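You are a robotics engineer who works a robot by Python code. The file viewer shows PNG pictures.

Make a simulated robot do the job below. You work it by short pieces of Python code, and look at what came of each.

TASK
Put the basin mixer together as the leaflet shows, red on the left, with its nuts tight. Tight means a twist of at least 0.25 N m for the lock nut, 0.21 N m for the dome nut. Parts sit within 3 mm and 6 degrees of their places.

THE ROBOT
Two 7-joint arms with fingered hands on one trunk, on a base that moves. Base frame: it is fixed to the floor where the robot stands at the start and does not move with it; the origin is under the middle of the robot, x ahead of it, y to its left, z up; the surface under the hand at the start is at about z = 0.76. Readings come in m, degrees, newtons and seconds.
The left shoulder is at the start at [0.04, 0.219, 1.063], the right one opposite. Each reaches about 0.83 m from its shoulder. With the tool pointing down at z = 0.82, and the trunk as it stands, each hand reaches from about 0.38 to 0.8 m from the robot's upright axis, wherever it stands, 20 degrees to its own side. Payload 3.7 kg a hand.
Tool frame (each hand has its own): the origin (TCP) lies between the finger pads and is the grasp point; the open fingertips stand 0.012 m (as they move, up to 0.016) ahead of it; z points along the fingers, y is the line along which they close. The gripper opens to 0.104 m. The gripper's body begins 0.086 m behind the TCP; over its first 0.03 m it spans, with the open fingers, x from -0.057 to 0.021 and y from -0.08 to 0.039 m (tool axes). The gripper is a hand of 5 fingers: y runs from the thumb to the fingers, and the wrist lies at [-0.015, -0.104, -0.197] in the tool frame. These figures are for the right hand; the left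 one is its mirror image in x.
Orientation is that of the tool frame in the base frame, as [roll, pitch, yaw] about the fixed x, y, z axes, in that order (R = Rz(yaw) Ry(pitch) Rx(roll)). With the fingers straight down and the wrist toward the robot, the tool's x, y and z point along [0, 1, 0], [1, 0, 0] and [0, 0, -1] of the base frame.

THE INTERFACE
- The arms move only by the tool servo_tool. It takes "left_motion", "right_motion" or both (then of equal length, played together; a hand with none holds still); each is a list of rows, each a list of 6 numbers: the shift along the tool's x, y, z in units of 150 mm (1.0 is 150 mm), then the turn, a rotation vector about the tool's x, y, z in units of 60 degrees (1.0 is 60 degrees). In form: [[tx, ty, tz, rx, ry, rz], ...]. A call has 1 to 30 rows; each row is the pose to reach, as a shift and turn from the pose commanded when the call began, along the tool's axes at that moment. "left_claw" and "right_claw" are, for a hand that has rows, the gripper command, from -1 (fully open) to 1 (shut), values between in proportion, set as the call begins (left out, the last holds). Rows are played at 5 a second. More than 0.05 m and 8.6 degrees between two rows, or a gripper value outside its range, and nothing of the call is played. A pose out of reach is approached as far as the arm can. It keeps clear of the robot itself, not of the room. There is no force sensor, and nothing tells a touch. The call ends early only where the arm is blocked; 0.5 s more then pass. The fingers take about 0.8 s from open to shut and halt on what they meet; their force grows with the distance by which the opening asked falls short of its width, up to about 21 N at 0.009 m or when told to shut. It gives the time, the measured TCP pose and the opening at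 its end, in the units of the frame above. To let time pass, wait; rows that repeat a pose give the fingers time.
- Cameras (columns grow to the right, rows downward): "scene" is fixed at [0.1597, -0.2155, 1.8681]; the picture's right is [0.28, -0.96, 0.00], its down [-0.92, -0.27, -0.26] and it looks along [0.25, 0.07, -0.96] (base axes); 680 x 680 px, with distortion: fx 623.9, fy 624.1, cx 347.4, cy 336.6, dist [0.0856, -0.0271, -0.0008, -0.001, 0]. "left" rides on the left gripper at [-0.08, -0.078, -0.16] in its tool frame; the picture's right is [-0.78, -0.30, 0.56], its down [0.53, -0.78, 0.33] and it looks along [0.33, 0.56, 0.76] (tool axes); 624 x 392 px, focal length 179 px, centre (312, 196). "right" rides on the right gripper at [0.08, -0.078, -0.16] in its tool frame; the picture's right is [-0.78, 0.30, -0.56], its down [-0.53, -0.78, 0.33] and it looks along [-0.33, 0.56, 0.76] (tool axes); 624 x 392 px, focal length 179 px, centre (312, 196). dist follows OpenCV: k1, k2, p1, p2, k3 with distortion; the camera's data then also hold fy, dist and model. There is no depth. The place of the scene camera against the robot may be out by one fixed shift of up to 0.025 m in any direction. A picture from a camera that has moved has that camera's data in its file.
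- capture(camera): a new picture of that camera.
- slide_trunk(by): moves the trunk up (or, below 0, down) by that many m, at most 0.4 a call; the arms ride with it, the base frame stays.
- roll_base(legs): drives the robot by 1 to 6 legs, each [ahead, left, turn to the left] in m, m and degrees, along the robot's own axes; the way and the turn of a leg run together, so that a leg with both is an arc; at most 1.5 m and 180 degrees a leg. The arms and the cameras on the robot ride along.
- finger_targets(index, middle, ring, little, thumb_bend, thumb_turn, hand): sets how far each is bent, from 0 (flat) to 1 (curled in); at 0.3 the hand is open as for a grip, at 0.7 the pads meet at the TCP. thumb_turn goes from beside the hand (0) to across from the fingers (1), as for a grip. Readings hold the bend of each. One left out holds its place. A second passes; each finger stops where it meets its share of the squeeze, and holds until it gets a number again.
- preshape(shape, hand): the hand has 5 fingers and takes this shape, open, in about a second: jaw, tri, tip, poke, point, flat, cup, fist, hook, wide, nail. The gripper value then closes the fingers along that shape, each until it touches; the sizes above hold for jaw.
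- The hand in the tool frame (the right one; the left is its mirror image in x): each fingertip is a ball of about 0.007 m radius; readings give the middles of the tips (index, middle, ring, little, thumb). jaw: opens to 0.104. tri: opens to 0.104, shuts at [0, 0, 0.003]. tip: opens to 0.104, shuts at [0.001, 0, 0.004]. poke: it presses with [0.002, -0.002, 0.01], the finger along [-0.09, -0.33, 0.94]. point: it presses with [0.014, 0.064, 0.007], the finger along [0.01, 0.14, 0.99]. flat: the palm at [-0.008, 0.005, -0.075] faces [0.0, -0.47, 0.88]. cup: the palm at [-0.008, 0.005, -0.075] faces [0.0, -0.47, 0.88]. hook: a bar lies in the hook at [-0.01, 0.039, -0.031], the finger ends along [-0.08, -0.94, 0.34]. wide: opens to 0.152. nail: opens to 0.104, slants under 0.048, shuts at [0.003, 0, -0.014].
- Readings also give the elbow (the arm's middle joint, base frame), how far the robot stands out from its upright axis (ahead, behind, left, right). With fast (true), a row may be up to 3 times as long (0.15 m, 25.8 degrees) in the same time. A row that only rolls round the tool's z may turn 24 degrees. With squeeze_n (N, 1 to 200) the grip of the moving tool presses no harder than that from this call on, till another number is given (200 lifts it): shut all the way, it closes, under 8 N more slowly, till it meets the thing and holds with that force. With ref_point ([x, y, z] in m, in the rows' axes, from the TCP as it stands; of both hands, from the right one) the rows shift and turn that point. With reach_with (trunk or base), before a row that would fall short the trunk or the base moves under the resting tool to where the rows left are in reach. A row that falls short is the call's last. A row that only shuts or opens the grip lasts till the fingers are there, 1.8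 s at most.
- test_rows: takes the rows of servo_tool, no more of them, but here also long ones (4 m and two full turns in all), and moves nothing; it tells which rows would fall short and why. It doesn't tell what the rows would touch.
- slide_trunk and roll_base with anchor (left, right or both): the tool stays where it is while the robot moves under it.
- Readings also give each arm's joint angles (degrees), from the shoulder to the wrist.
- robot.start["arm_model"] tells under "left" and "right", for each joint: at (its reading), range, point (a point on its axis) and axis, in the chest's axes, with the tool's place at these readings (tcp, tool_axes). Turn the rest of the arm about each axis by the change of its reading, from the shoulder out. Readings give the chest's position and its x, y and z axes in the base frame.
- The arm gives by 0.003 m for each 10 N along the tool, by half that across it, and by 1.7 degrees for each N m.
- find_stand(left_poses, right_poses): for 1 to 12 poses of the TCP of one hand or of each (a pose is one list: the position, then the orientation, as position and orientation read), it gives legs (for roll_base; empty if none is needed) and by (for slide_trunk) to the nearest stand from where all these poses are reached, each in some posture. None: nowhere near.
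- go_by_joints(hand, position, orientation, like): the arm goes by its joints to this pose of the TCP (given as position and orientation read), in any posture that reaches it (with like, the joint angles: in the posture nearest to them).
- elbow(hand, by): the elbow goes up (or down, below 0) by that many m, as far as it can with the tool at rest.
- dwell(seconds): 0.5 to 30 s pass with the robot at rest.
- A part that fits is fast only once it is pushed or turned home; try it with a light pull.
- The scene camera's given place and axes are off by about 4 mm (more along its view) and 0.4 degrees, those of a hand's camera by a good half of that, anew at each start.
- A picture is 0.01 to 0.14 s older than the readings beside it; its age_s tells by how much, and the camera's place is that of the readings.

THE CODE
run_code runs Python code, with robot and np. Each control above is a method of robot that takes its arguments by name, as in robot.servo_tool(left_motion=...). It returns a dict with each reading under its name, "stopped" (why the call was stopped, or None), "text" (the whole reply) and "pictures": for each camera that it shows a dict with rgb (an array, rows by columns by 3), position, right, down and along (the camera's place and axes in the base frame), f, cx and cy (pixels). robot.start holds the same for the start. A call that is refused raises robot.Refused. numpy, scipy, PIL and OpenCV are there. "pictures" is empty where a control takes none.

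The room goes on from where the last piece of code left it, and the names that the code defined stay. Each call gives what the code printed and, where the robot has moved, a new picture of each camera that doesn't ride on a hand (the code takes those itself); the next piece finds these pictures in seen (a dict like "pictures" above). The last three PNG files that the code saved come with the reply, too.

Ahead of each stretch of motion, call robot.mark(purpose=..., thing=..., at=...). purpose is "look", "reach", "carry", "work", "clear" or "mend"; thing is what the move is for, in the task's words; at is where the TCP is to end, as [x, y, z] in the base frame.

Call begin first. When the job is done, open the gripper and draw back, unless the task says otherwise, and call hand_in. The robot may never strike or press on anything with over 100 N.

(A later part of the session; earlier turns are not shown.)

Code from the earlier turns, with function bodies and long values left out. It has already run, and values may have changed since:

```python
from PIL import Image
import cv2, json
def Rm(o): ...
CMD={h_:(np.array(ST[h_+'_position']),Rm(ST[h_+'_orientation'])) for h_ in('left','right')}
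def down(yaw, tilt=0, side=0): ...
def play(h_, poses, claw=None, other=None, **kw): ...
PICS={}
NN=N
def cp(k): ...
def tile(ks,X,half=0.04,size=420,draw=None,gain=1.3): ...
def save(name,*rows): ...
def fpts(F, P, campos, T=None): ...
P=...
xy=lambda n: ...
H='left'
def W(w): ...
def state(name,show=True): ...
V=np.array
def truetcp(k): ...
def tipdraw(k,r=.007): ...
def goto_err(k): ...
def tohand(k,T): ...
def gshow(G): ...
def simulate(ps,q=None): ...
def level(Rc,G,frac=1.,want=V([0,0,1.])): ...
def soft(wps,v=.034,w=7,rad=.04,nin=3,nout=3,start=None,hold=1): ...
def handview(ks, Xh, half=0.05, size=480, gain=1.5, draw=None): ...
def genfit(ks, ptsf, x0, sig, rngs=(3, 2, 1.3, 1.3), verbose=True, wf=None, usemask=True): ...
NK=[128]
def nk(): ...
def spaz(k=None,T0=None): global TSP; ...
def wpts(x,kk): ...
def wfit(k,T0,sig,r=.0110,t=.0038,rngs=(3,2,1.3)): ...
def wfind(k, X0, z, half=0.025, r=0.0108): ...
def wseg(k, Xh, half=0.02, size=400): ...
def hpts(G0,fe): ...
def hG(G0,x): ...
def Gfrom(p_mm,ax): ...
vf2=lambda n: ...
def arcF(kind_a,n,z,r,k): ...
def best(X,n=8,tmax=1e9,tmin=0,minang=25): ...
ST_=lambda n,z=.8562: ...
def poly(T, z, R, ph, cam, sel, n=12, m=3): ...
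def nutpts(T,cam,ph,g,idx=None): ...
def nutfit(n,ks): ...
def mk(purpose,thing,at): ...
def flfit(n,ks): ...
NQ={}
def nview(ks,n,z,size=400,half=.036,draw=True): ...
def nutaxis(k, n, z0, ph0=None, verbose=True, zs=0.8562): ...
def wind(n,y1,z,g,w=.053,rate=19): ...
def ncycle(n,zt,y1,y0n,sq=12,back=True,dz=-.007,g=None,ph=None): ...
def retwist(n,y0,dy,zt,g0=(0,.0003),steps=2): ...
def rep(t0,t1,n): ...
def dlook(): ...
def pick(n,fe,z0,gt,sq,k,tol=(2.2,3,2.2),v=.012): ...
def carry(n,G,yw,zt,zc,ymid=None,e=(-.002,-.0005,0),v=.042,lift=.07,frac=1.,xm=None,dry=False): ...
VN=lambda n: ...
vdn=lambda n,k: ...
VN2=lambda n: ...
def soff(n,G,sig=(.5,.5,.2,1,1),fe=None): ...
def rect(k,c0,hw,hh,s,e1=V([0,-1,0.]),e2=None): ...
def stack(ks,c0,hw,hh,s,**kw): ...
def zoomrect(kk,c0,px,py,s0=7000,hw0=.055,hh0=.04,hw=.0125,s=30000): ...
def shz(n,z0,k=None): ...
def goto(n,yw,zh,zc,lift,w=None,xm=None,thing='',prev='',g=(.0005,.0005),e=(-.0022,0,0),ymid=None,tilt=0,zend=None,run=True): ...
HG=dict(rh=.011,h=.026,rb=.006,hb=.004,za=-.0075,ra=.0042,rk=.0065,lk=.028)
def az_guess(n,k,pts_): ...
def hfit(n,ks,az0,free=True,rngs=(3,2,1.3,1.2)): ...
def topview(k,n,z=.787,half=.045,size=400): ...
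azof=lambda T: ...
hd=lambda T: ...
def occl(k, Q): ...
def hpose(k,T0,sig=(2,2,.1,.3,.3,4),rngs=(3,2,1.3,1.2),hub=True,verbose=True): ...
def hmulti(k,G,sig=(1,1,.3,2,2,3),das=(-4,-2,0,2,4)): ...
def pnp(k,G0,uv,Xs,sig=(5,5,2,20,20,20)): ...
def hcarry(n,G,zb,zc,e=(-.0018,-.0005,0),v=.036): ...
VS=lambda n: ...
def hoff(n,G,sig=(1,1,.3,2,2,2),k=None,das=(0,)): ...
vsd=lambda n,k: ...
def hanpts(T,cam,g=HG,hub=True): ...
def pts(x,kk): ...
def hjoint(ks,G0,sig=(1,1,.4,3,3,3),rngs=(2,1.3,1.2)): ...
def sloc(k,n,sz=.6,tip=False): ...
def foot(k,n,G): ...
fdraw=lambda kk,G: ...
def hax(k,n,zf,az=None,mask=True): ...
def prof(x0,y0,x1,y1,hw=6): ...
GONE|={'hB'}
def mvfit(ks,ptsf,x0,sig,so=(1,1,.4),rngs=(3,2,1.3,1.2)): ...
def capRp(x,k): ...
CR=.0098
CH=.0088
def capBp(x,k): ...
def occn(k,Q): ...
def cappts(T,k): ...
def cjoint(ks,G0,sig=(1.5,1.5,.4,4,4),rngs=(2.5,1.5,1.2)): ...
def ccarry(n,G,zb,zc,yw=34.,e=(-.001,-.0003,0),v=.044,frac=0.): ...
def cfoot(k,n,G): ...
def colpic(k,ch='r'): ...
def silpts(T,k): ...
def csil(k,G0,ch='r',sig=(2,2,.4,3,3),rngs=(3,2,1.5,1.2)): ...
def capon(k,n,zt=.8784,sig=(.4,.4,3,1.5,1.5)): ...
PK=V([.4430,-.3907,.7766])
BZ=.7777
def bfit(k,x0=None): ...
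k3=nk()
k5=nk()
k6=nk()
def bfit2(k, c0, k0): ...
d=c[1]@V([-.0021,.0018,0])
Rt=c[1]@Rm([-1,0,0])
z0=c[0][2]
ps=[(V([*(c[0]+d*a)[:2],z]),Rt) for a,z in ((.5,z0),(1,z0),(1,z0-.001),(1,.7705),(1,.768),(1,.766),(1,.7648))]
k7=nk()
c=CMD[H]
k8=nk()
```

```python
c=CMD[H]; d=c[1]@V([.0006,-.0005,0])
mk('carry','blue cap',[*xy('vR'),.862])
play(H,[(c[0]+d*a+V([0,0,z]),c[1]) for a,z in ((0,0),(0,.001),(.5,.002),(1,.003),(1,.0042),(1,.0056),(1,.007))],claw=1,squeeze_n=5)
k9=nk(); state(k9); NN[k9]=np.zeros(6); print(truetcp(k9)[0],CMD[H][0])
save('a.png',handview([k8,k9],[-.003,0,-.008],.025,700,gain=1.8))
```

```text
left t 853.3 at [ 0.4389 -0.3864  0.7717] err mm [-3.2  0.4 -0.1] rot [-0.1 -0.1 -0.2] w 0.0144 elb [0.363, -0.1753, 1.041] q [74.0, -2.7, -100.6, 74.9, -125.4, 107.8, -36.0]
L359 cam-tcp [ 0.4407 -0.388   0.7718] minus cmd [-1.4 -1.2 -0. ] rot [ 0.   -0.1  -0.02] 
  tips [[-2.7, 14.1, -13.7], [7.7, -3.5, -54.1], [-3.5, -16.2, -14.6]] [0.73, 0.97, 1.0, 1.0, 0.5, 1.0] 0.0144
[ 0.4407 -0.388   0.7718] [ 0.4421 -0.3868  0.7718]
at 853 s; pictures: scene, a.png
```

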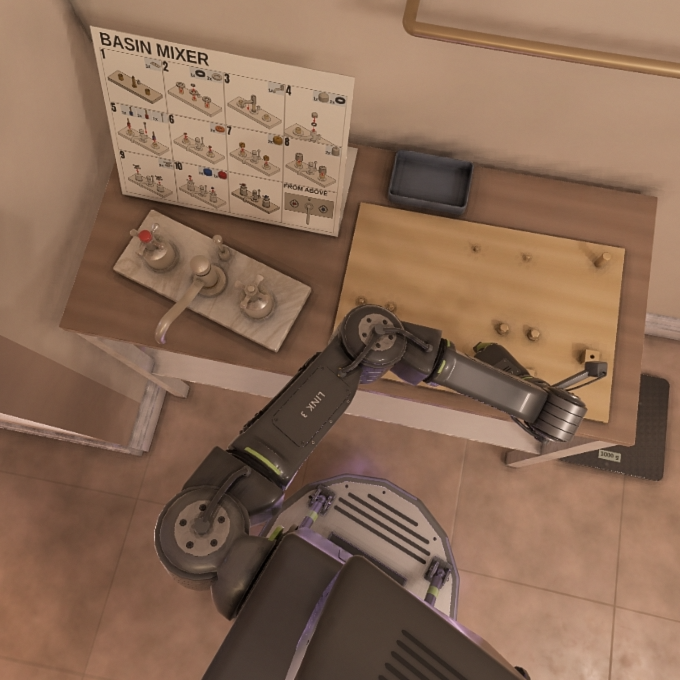

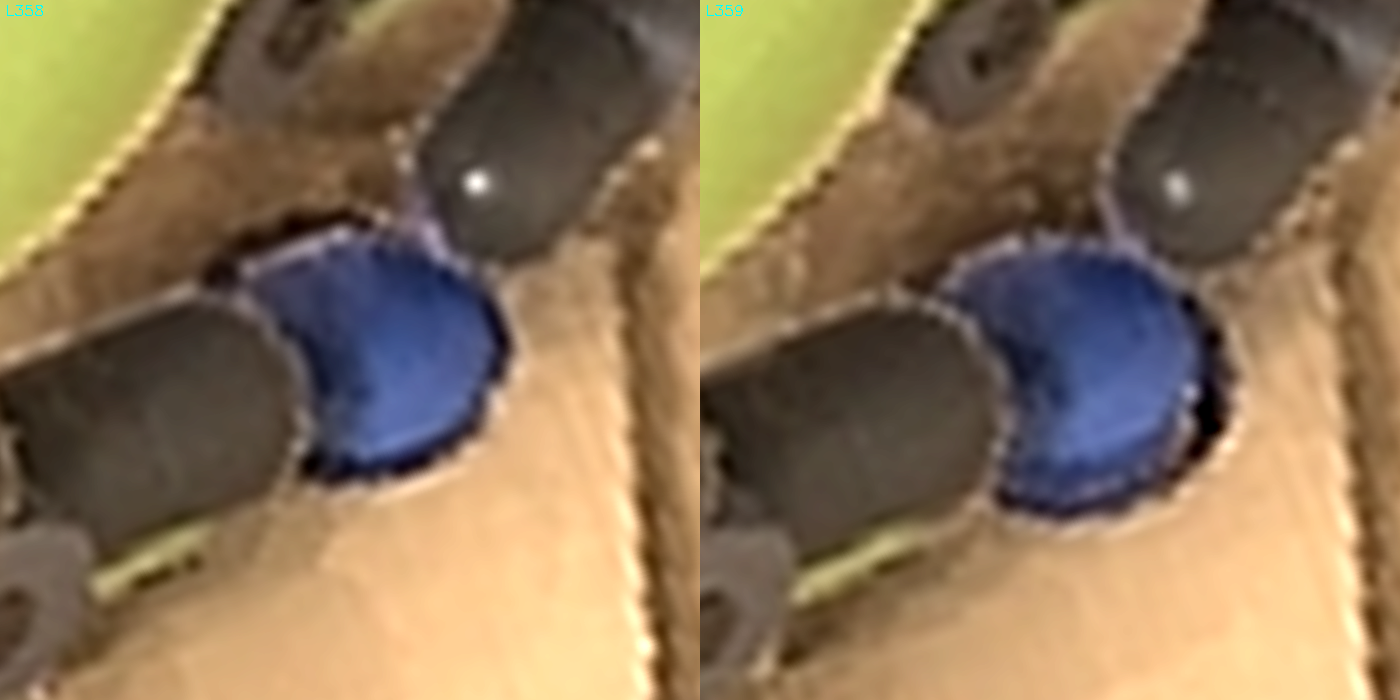

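```python
c=CMD[H]
play(H,[(c[0]+V([0,0,z]),c[1]) for z in (.0015,.0035,.006,.009,.012)])
k10=nk(); state(k10); NN[k10]=np.zeros(6); print(truetcp(k10)[0],CMD[H][0])
GB=cjoint([k10],Gfrom([-4.,-.3,-10.3],(0,0)),sig=(1.5,1.5,.5,4,4)); GBs=csil(k10,GB,'b')
save('a.png',handview([k9,k10],[-.003,0,-.008],.025,600,gain=1.8),handview([k10],[-.003,0,-.008],.025,600,gain=1.8,draw=lambda kk:[(NQ[kk],(0,255,0))]))
```

```text
left t 854.7 at [ 0.4399 -0.3871  0.7853] err mm [-2.2 -0.3  1.5] rot [-0.1 -0.1 -0.2] w 0.0144 elb [0.3667, -0.1734, 1.0497] q [75.2, -2.2, -99.8, 76.1, -124.5, 109.0, -36.2]
L360 cam-tcp [ 0.4417 -0.3873  0.7847] minus cmd [-0.4 -0.6  0.9] rot [-0.05 -0.01 -0.  ] 
  tips [[-2.7, 14.1, -13.7], [7.7, -3.5, -54.1], [-3.5, -16.2, -14.6]] [0.73, 0.97, 1.0, 1.0, 0.5, 1.0] 0.0144
[ 0.4417 -0.3873  0.7847] [ 0.4421 -0.3868  0.7838]
  in hand mm [ -5.15  -1.27 -10.35] axis [-0.98 -1.82]
  in hand mm [ -5.2   -1.29 -10.32] axis [-2.18 -3.92]
   bottom [-4.86 -0.69 -1.55]
at 855 s; pictures: scene, a.png
```

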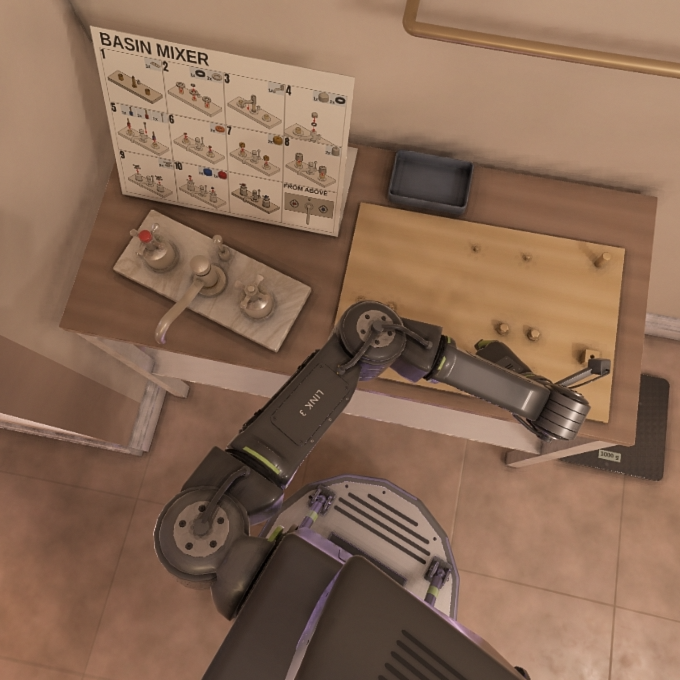

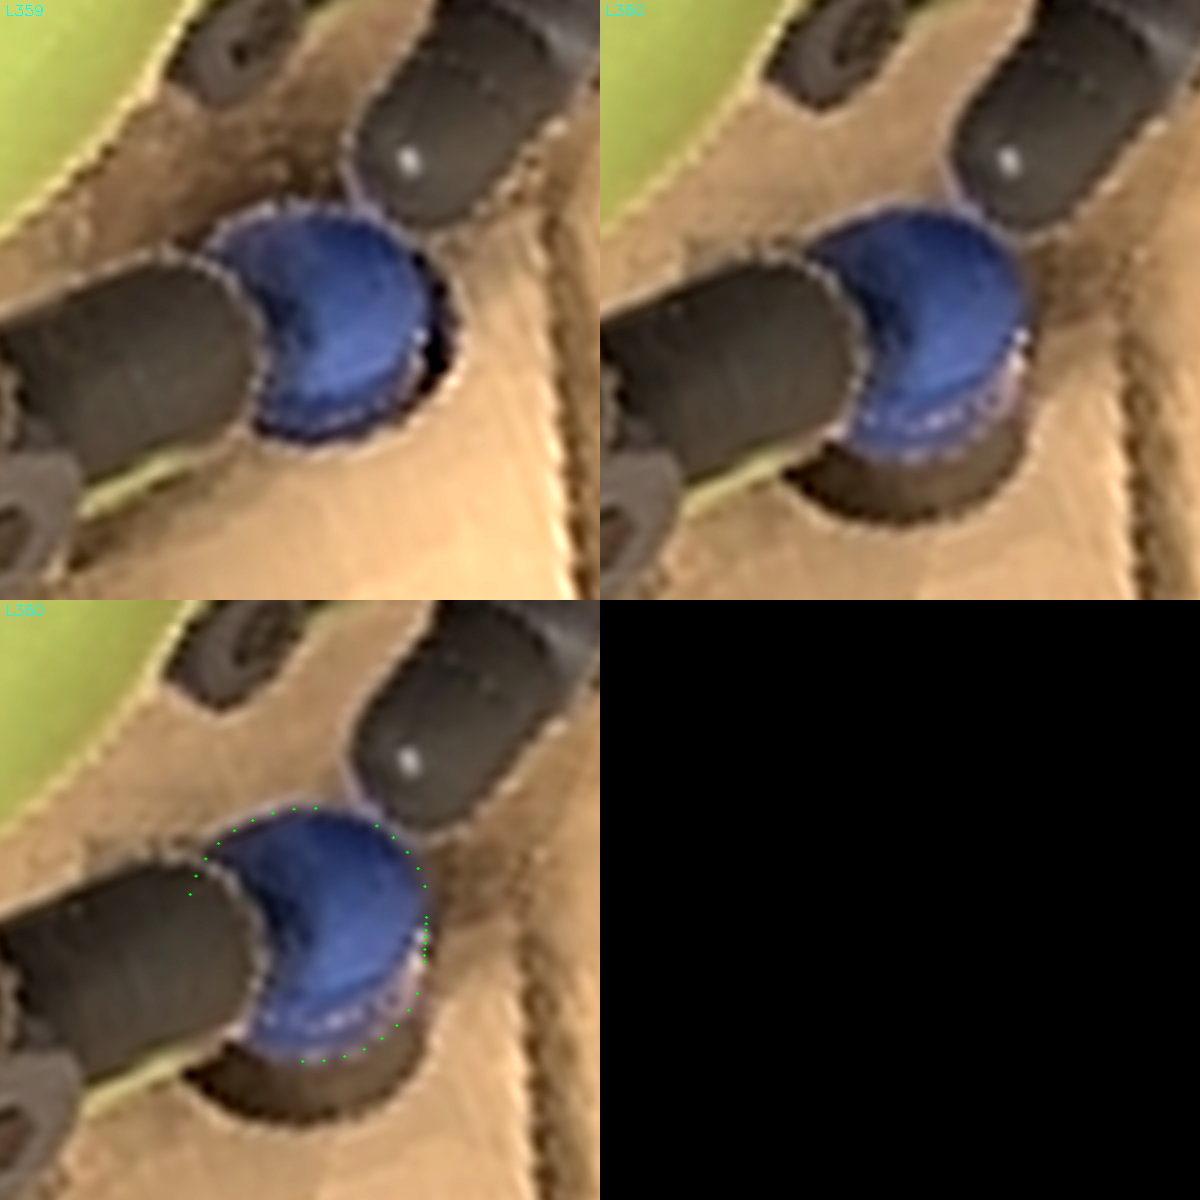

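```python
GONE.add('capB')
c=CMD[H]; Rm_=down(40.)
ps=soft([(c[0]+V([.002,.03,.008]),down(49)),(V([.452,-.125,.803]),Rm_)],v=.036,w=5,rad=.02,nin=3,nout=3,hold=0); simulate(ps); print(np.array([p for p,_ in ps]).round(3).tolist())
play(H,ps)
k11=nk(); state(k11); NN[k11]=np.zeros(6)
GB1=cjoint([k11],GB,sig=(1.5,1.5,.3,4,4)); GB1s=csil(k11,GB,'b')
save('a.png',handview([k10,k11],[-.003,0,-.008],.025,600,gain=1.8))
```

```text
sim: rows 11 margin 6.3 elbow ymax 0.097 end q [  82.   48. -108.  121. -135.   98.  -47.] [0.347  0.0971 1.0939]
[[0.443, -0.38, 0.786], [0.444, -0.363, 0.79], [0.445, -0.338, 0.793], [0.446, -0.306, 0.794], [0.447, -0.274, 0.796], [0.448, -0.239, 0.798], [0.449, -0.207, 0.799], [0.45, -0.175, 0.801], [0.451, -0.15, 0.802], [0.452, -0.132, 0.803], [0.452, -0.125, 0.803]]
left t 857.4 at [ 0.4488 -0.1221  0.8043] err mm [-3.2  2.9  1.3] rot [0.  0.1 0.2] w 0.0135 elb [0.3549, 0.0878, 1.1256] q [90.8, 46.3, -118.5, 122.2, -131.2, 93.2, -41.8]
L361 cam-tcp [ 0.451  -0.1232  0.8037] minus cmd [-1.   1.8  0.7] rot [0.03 0.14 0.15] 
  tips [[-3.4, 14.0, -13.0], [7.7, -3.5, -54.1], [-2.8, -16.6, -14.2]] [0.73, 0.98, 0.99, 1.0, 0.5, 1.0] 0.0135
  in hand mm [ -4.69  -1.65 -10.29] axis [-2.29  1.5 ]
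  in hand mm [ -5.06  -1.85 -10.3 ] axis [-3.79 -4.63]
   bottom [-4.48 -1.14 -1.54]
at 857 s; pictures: scene, a.png
```

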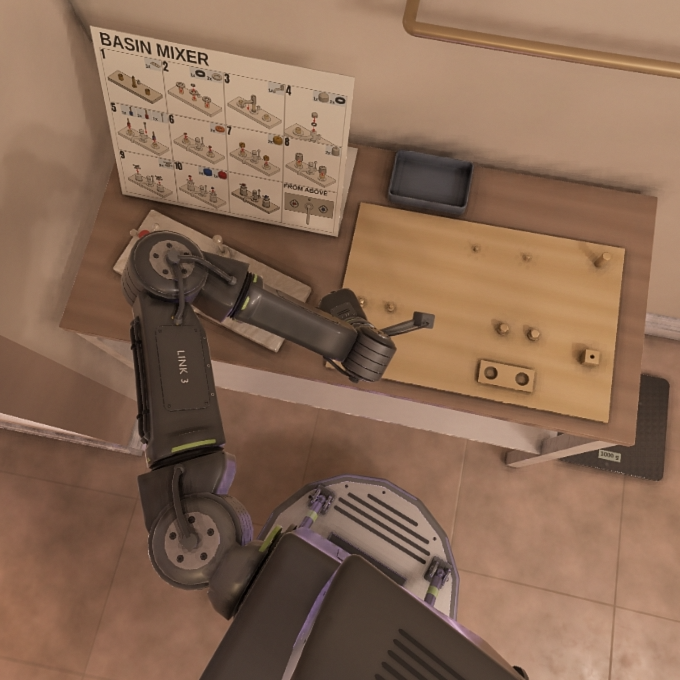

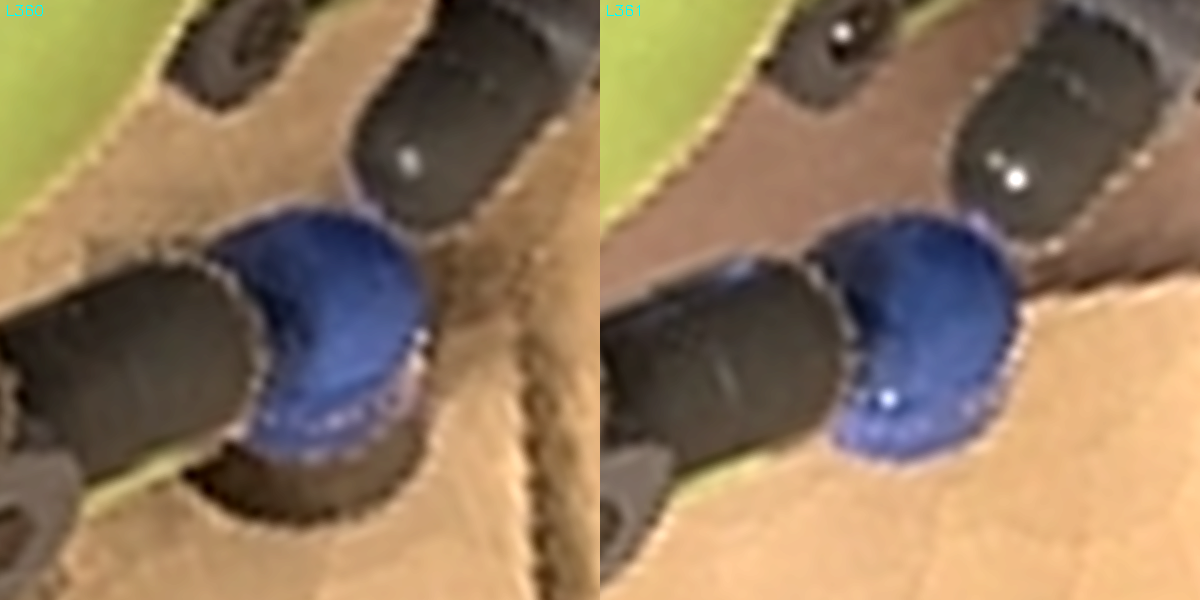

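```python
GB=Gfrom([-4.8,-1.6,-10.2],(-2,-1))
c=CMD[H]; Rt=level(down(34.),GB,.6); tg=(V([*xy('vR'),.882+CH])-Rt@GB[0]-V([-.0005,0,.0003]),Rt)
ps=soft([(V([.450,-.05,.888]),down(37)),(V([.448,.02,.895]),Rt),tg],v=.032,w=5,rad=.03,nin=3,nout=4,hold=1); simulate(ps); print(np.array([p for p,_ in ps]).round(3).tolist())
play(H,ps)
k12=nk(); state(k12); sloc(k12,'vR',.5)
GB2=cjoint([k12],GB,sig=(1.5,1.5,.3,3,3)); GB2s=csil(k12,GB,'b'); cfoot(k12,'vR',GB2); cfoot(k12,'vR',GB2s)
TRh=(V([*xy('vR'),.8415+HG['h']]),Rm([0,0,-10.8]))
save('a.png',np.hstack([tile([k12],V([*xy('vR'),.865]),half=.05,size=700,draw=[NQ[k12],(hanpts(TRh,cp(k12)['position'])[0],(255,255,0))]),tile([k12],V([*xy('vR'),.865]),half=.05,size=700)]))
```

```text
sim: rows 12 margin 11.1 elbow ymax 0.237 end q [ 107.   89. -119.  132. -135.   82.  -83.] [0.1759 0.2369 1.1281]
[[0.452, -0.121, 0.808], [0.452, -0.11, 0.82], [0.451, -0.097, 0.834], [0.451, -0.078, 0.856], [0.45, -0.058, 0.876], [0.45, -0.033, 0.889], [0.449, -0.007, 0.892], [0.448, 0.015, 0.893], [0.447, 0.033, 0.888], [0.446, 0.042, 0.883], [0.445, 0.047, 0.88], [0.445, 0.047, 0.88]]
left t 860.5 at [0.4438 0.0482 0.881 ] err mm [-1.5  1.1  0.8] rot [ 0.  -0.   0.1] w 0.0134 elb [0.1732, 0.2395, 1.127] q [105.0, 89.8, -116.9, 132.0, -135.0, 82.6, -83.1]
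L362 cam-tcp [0.4448 0.0467 0.8806] minus cmd [-0.6 -0.4  0.4] rot [ 0.14 -0.05  0.15] 
  tips [[-4.1, 13.8, -13.1], [8.3, -3.1, -53.1], [-2.8, -16.6, -14.2]] [0.73, 0.97, 0.99, 1.0, 0.5, 1.0] 0.0134
   L362 shift [ 0.45  0.24 -0.27] tip [0. 0.]
  in hand mm [ -5.55  -2.29 -10.2 ] axis [-2.97  0.28]
  in hand mm [ -5.57  -2.04 -10.14] axis [-3.23 -4.29]
   bottom [-5.08 -1.38 -1.38]
  cap foot [ -0.01  -1.   881.88] tilt [ 1.7 -1.1] err [-0.1 -0.1  0.2]
  cap foot [  0.77  -0.45 881.84] tilt [-2.  -3.9] err [-0.1 -0.1  0.2]
at 861 s; pictures: scene, a.png
```

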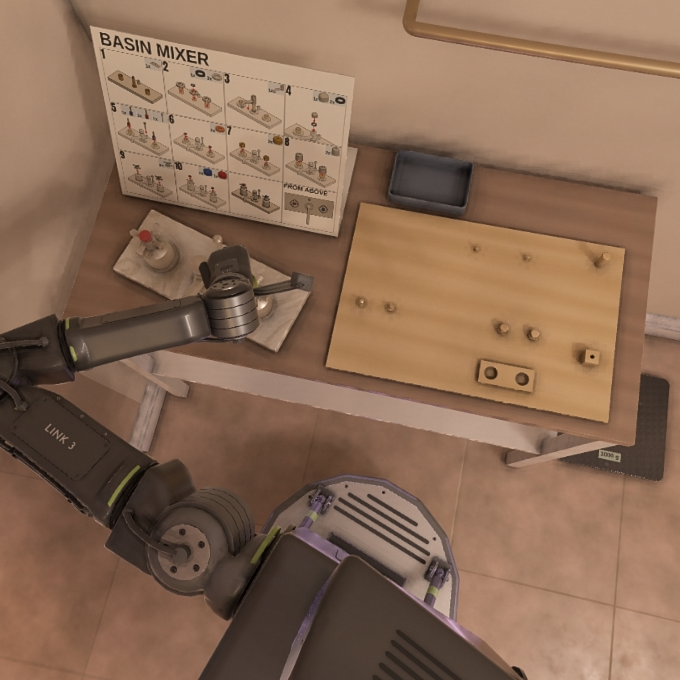

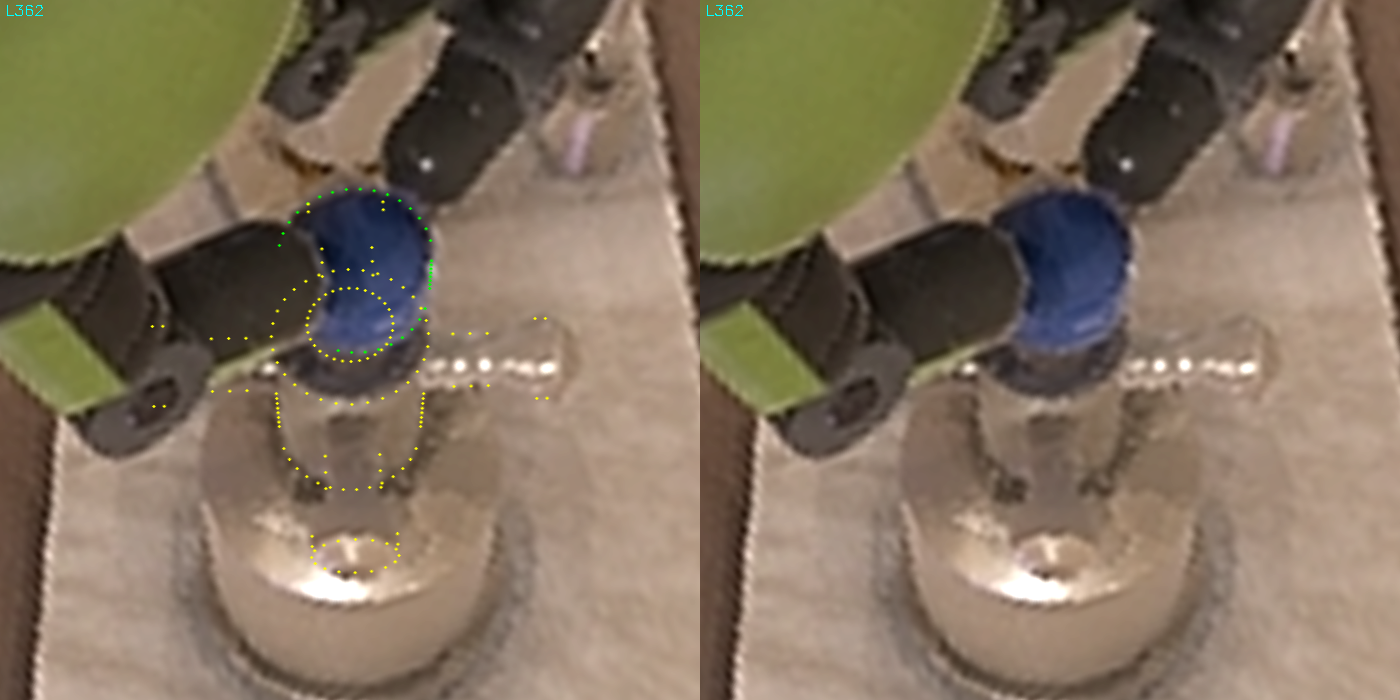

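```python
c=CMD[H]; d=V([-.0003,.0005,-.0068])
play(H,[(c[0]+d*V([.7,.7,.4]),c[1]),(c[0]+d*V([1,1,.85]),c[1]),(c[0]+d,c[1])])
k13=nk(); state(k13); sloc(k13,'vR',.5)
GB3=cjoint([k13],GB2,sig=(1.,1.,.3,2,2)); cfoot(k13,'vR',GB3); cfoot(k13,'vR',GB2); cfoot(k13,'vR',GB2s)
save('a.png',np.hstack([tile([k13],V([*xy('vR'),.868]),half=.04,size=700,draw=[NQ[k13],(hanpts(TRh,cp(k13)['position'])[0],(255,255,0))]),tile([k13],V([*xy('vR'),.868]),half=.04,size=700)]))
save('b.png',handview([k11,k12,k13],[-.003,0,-.008],.025,480,gain=1.8))
```

```text
left t 861.5 at [0.4431 0.0474 0.8739] err mm [-1.9 -0.2  0.5] rot [0.1 0.1 0.1] w 0.0134 elb [0.174, 0.2347, 1.1302] q [104.0, 89.5, -117.6, 131.8, -136.1, 81.7, -82.1]
L363 cam-tcp [0.444  0.0479 0.8743] minus cmd [-1.   0.3  0.9] rot [ 0.22 -0.    0.05] 
  tips [[-2.6, 13.9, -12.7], [8.3, -3.1, -53.1], [-2.6, -15.7, -15.5]] [0.73, 0.97, 0.99, 1.0, 0.5, 1.0] 0.0134
   L363 shift [ 0.75 -1.25 -0.29] tip [0. 0.]
  in hand mm [ -5.52  -2.12 -10.21] axis [-3.1   0.58]
  cap foot [ -0.37  -1.18 875.5 ] tilt [ 2.  -1.1] err [-0.2 -0.9  0.6]
  cap foot [ -0.44  -1.29 875.49] tilt [ 1.7 -1.2] err [-0.2 -0.9  0.6]
  cap foot [  0.34  -0.74 875.45] tilt [-1.9 -4. ] err [-0.2 -0.9  0.6]
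at 862 s; pictures: scene, a.png, b.png
```

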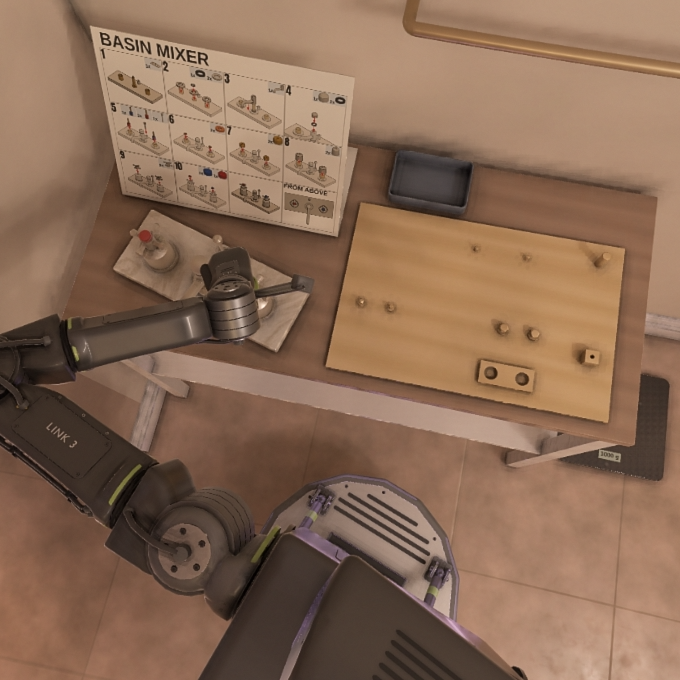

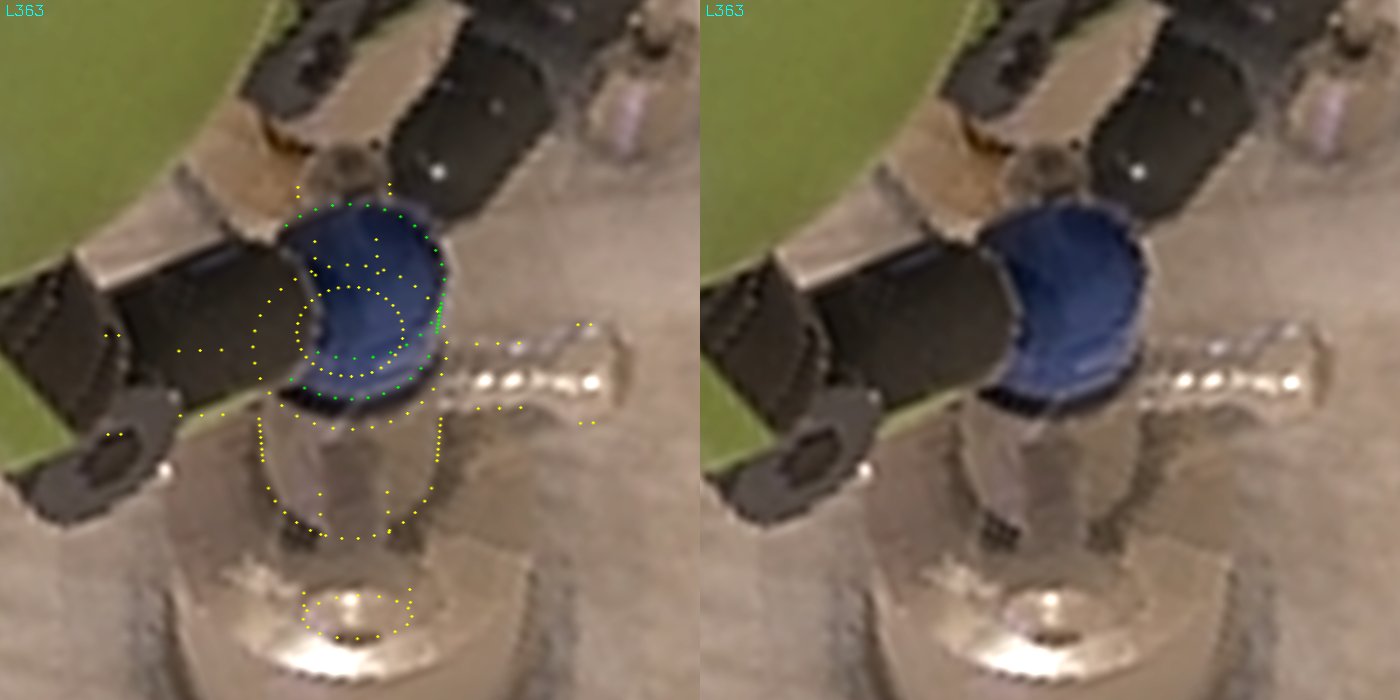

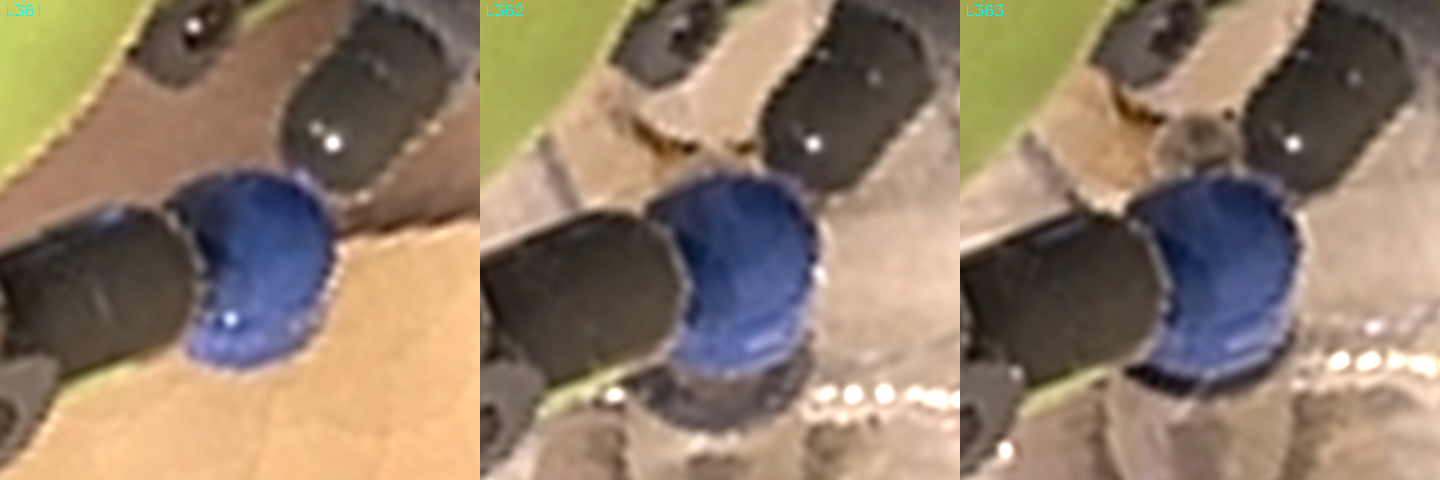

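```python
c=CMD[H]; d=V([.0002,.0012,0])
play(H,[(c[0]+d*a+V([0,0,z]),c[1]) for a,z in ((1,-.0005),(1,-.002),(1,-.0037),(1,-.0052),(1,-.0062))])
k14=nk(); state(k14); sloc(k14,'vR',.5)
GB4=cjoint([k14],GB3,sig=(1.,1.,.5,3,3)); cfoot(k14,'vR',GB4); cfoot(k14,'vR',GB3)
save('a.png',np.hstack([tile([k14],V([*xy('vR'),.868]),half=.04,size=700,draw=[NQ[k14],(hanpts(TRh,cp(k14)['position'])[0],(255,255,0))]),tile([k14],V([*xy('vR'),.868]),half=.04,size=700)]))
save('b.png',handview([k13,k14],[-.003,0,-.008],.025,600,gain=1.8))
```

```text
left t 862.8 at [0.4435 0.0495 0.868 ] err mm [-1.7  0.7  0.8] rot [ 0.1 -0.1  0.1] w 0.0138 elb [0.1736, 0.238, 1.1292] q [103.1, 89.6, -118.0, 131.6, -137.1, 80.9, -81.6]
L364 cam-tcp [0.4443 0.0484 0.866 ] minus cmd [-0.9 -0.4 -1.2] rot [ 0.17 -0.11  0.15] 
  tips [[-2.6, 13.9, -12.7], [8.3, -3.1, -53.1], [-2.9, -14.6, -15.6]] [0.73, 0.97, 0.99, 1.0, 0.5, 1.0] 0.0138
   L364 shift [ 0.14  0.04 -0.2 ] tip [0. 0.]
  in hand mm [ -5.89  -1.68 -10.52] axis [-2.92 -0.63]
  cap foot [  0.07   0.65 867.66] tilt [ 0.8 -1.6] err [-0.7 -0.3 -1.4]
  cap foot [ -0.67   0.62 867.35] tilt [ 1.9 -1.1] err [-0.7 -0.3 -1.4]
at 863 s; pictures: scene, a.png, b.png
```

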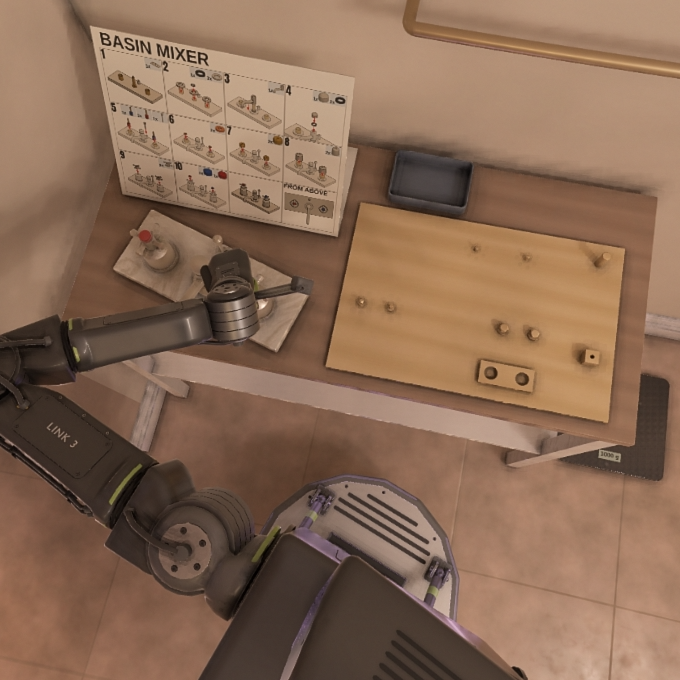

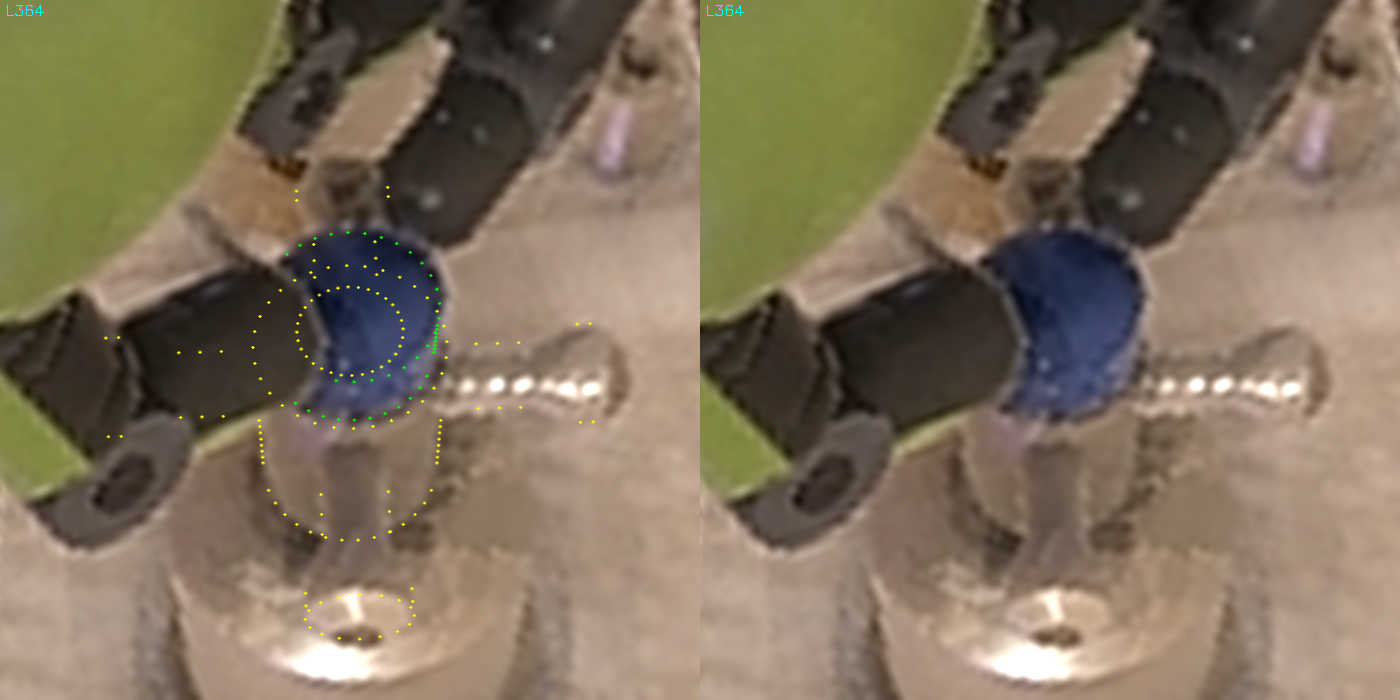

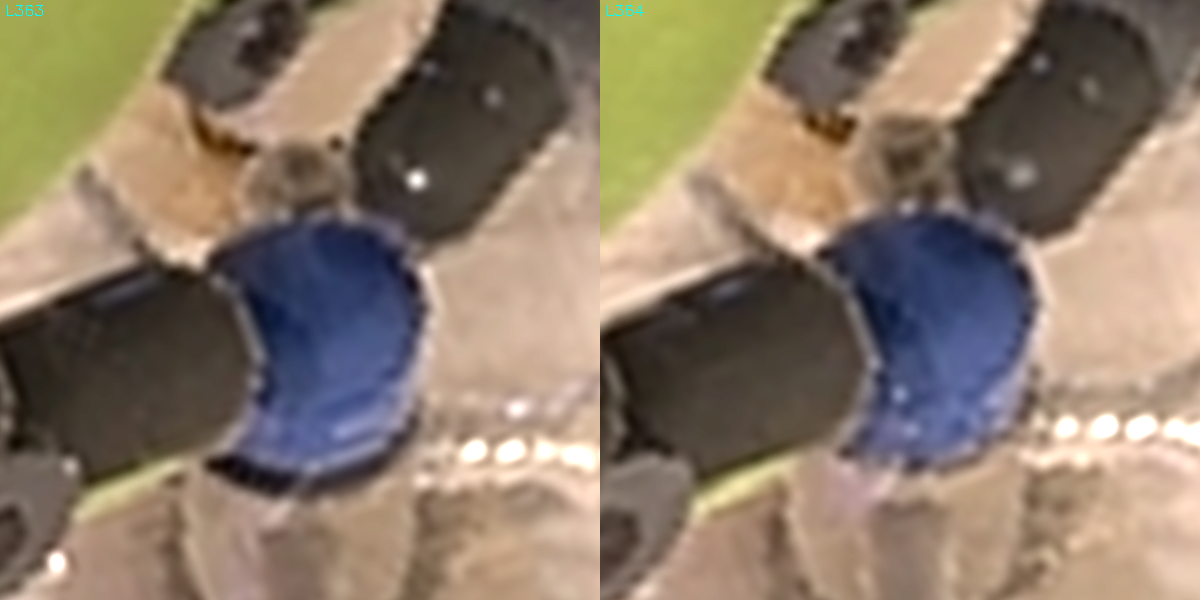

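```python
mk('work','blue cap',[*xy('vR'),.872])
c=CMD[H]
play(H,[(c[0]+V([0,0,z]),c[1]) for z in (-.0003,0,.001,.005,.009)],claw=W(.024),squeeze_n=200)
k15=nk(); state(k15); sloc(k15,'vR',.5)
TCb=capon(k15,'vR'); gshow(tohand(k15,TCb))
save('a.png',np.hstack([tile([k15],V([*xy('vR'),.865]),half=.045,size=700,draw=[NQ[k15],(hanpts(TRh,cp(k15)['position'])[0],(255,255,0))]),tile([k15],V([*xy('vR'),.865]),half=.045,size=700)]))
```

```text
left t 864.8 at [0.4435 0.0494 0.8778] err mm [-1.7  0.6  1.6] rot [0.1 0.1 0.1] w 0.0229 elb [0.1734, 0.2376, 1.1265] q [103.8, 89.9, -116.7, 132.0, -135.6, 82.1, -82.7]
L365 cam-tcp [0.4434 0.0486 0.8753] minus cmd [-1.9 -0.2 -0.9] rot [ 0.1  -0.02  0.11] 
  tips [[-2.3, 19.6, -13.0], [8.6, -4.0, -47.5], [-2.1, -19.4, -15.2]] [0.71, 0.93, 0.95, 0.96, 0.5, 1.0] 0.0229
   L365 shift [ 0.82 -0.74 -0.23] tip [0. 0.]
  cap top [ -0.24  -0.16 877.5 ] tilt [0.7 0.9]
  in hand mm [-5.62 -1.72 -2.36] axis [-2.2  -0.19]
at 865 s; pictures: scene, a.png
```

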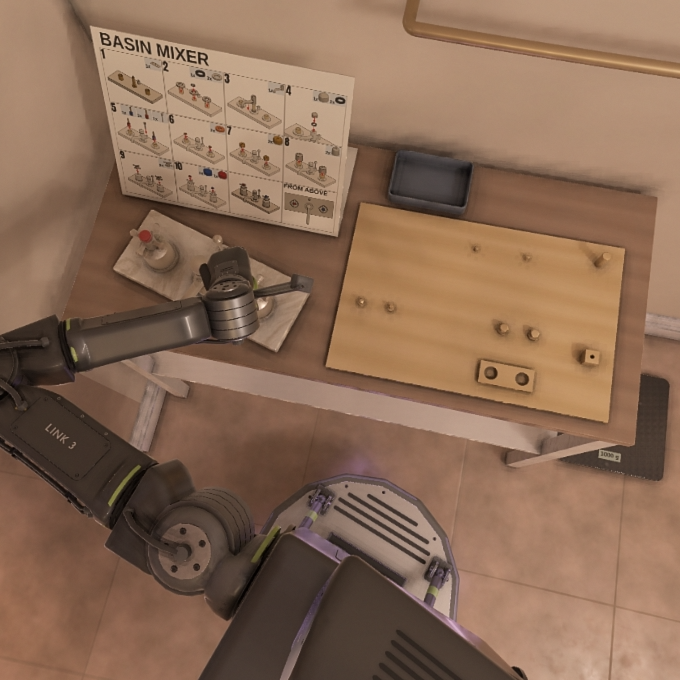

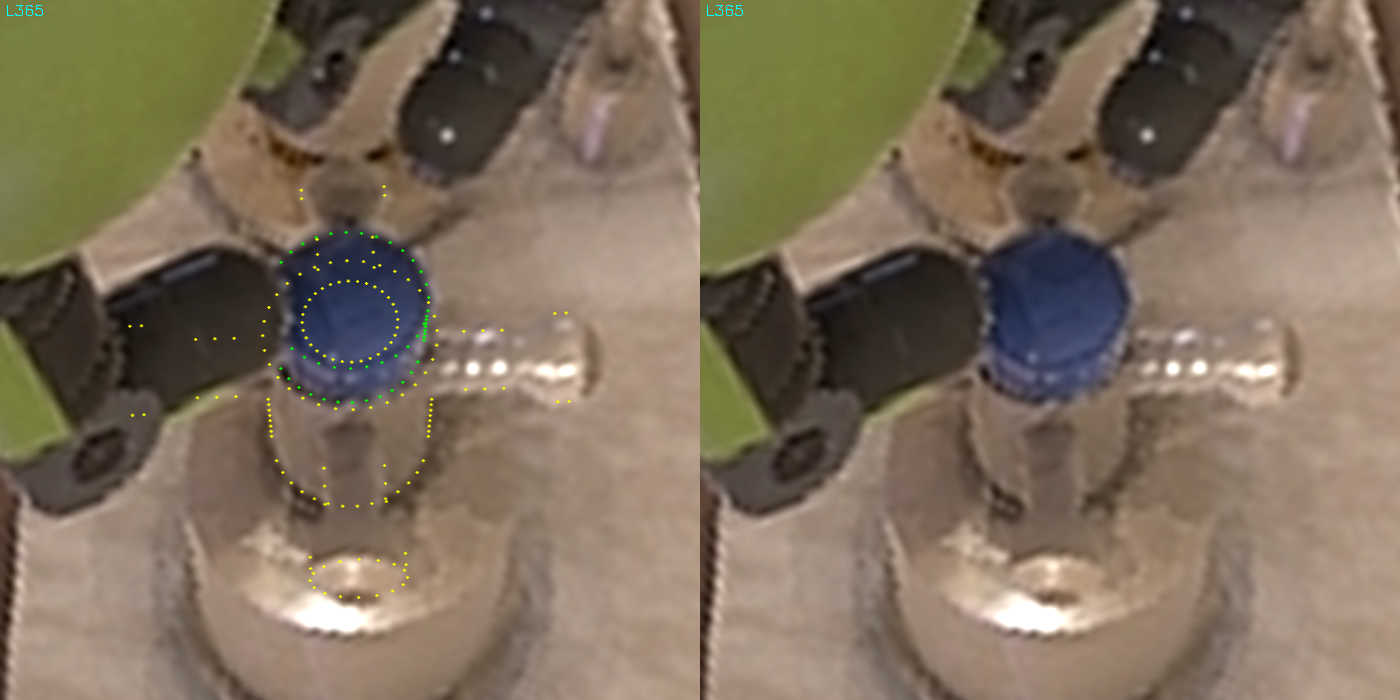

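```python
c=CMD[H]; d=c[1]@V([-.0025,0,0]); d[2]=0
play(H,[(c[0]+d+V([0,0,z]),c[1]) for z in (0,0,-.001,-.004,-.007,-.0098,-.0112)],claw=W(.002),squeeze_n=200)
k16=nk(); state(k16); sloc(k16,'vR',.5); print(truetcp(k16)[0],goto_err(k16)[0])
save('a.png',np.hstack([tile([k15,k16],V([*xy('vR'),.865]),half=.045,size=600)]))
```

```text
left t 866.7 at [0.4444 0.0456 0.8709] err mm [-2.2 -1.1  5.9] rot [ 0.1 -0.5  0.1] w 0.0 elb [0.1768, 0.2346, 1.1288] q [102.6, 88.9, -117.1, 131.4, -137.0, 81.1, -81.2]
L366 cam-tcp [0.4457 0.0448 0.8713] minus cmd [-0.9 -1.9  6.3] rot [-0.08 -0.47  0.08] 
  tips [[-4.2, 3.0, -15.1], [8.1, -4.2, -48.8], [-2.1, -6.9, -15.7]] [0.77, 0.94, 0.96, 0.97, 0.5, 1.0] 0.0
   L366 shift [ 1.25  0.3  -0.21] tip [0. 0.]
[0.447  0.0451 0.8711] [ 0.0004 -0.0017  0.0061]
at 867 s; pictures: scene, a.png
```

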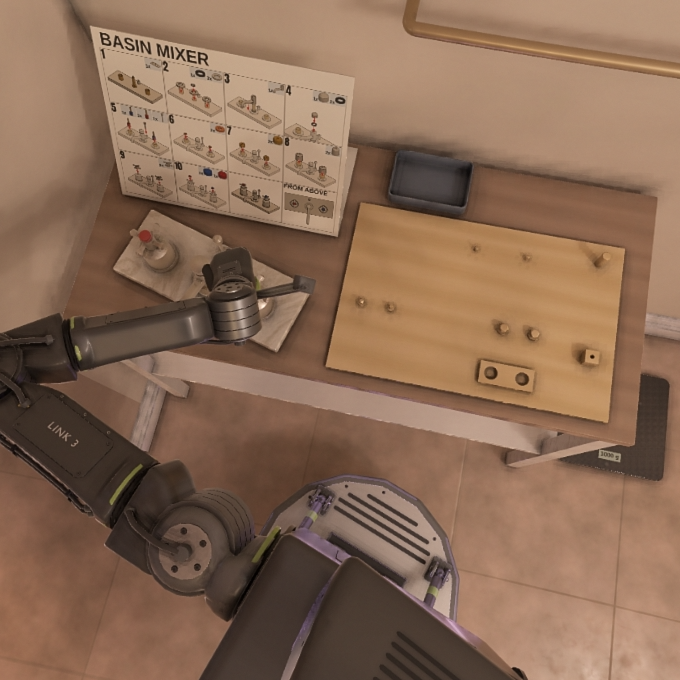

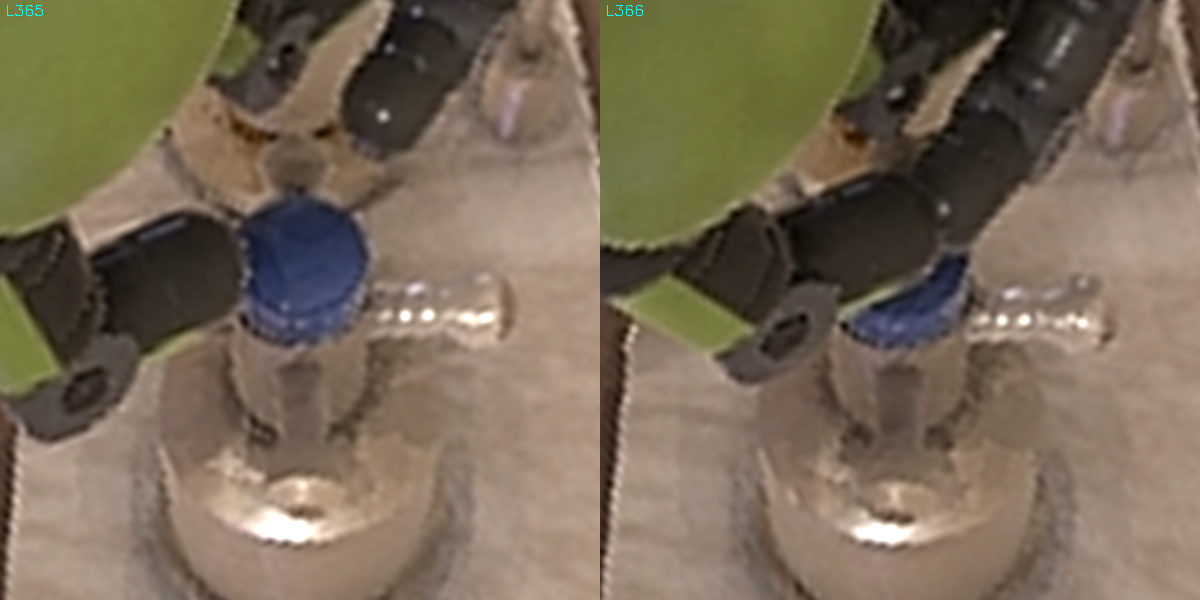

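```python
c=CMD[H]; tg=(V([.455,-.10,.955]),down(30.))
mk('clear','basin mixer',tg[0])
ps=soft([(c[0]+V([0,0,.05]),c[1]),tg],v=.036,w=6,rad=.025,nin=1,nout=3,hold=0); simulate(ps); print(np.array([p for p,_ in ps]).round(3).tolist())
play(H,ps,claw=-1,squeeze_n=200)
kf=nk(); state(kf); NN[kf]=np.zeros(6)
az=spaz()
im=np.clip(PICS[kf]['rgb']*1.4,0,255).astype(np.uint8); Image.fromarray(cv2.resize(im,None,fx=2,fy=2,interpolation=cv2.INTER_CUBIC)).save('a.png')
ks='S%d'%NK[0]
save('b.png',np.hstack([tile([ks],V([*xy('stud'),.83]),half=.19,size=760,gain=1.4),tile([kf],V([*xy('stud'),.83]),half=.15,size=760,gain=1.4)]))
```

```text
sim: rows 8 margin 10.7 elbow ymax 0.237 end q [ 109.   59. -107.  130. -117.   99.  -67.] [0.3054 0.148  1.1835]
[[0.447, 0.047, 0.883], [0.447, 0.039, 0.913], [0.449, 0.01, 0.925], [0.45, -0.021, 0.934], [0.452, -0.052, 0.942], [0.454, -0.076, 0.948], [0.455, -0.093, 0.953], [0.455, -0.1, 0.955]]
left t 869.6 at [ 0.4519 -0.0986  0.9566] err mm [-3.1  1.4  1.6] rot [-0.2 -0.1  0.3] w 0.098 elb [0.3041, 0.1498, 1.1922] q [112.0, 59.4, -109.8, 131.8, -115.9, 97.8, -65.5]
L367 cam-tcp [ 0.4526 -0.1006  0.9571] minus cmd [-2.4 -0.6  2.1] rot [-0.14 -0.19  0.29] 
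  tips [[0.3, 58.1, 1.5], [8.8, -3.5, -46.9], [-0.1, -58.7, 1.0]] [0.3, 0.93, 0.95, 0.96, 0.35, 0.97] 0.098
  spout az S368 167.06
at 870 s; pictures: scene, a.png, b.png
```

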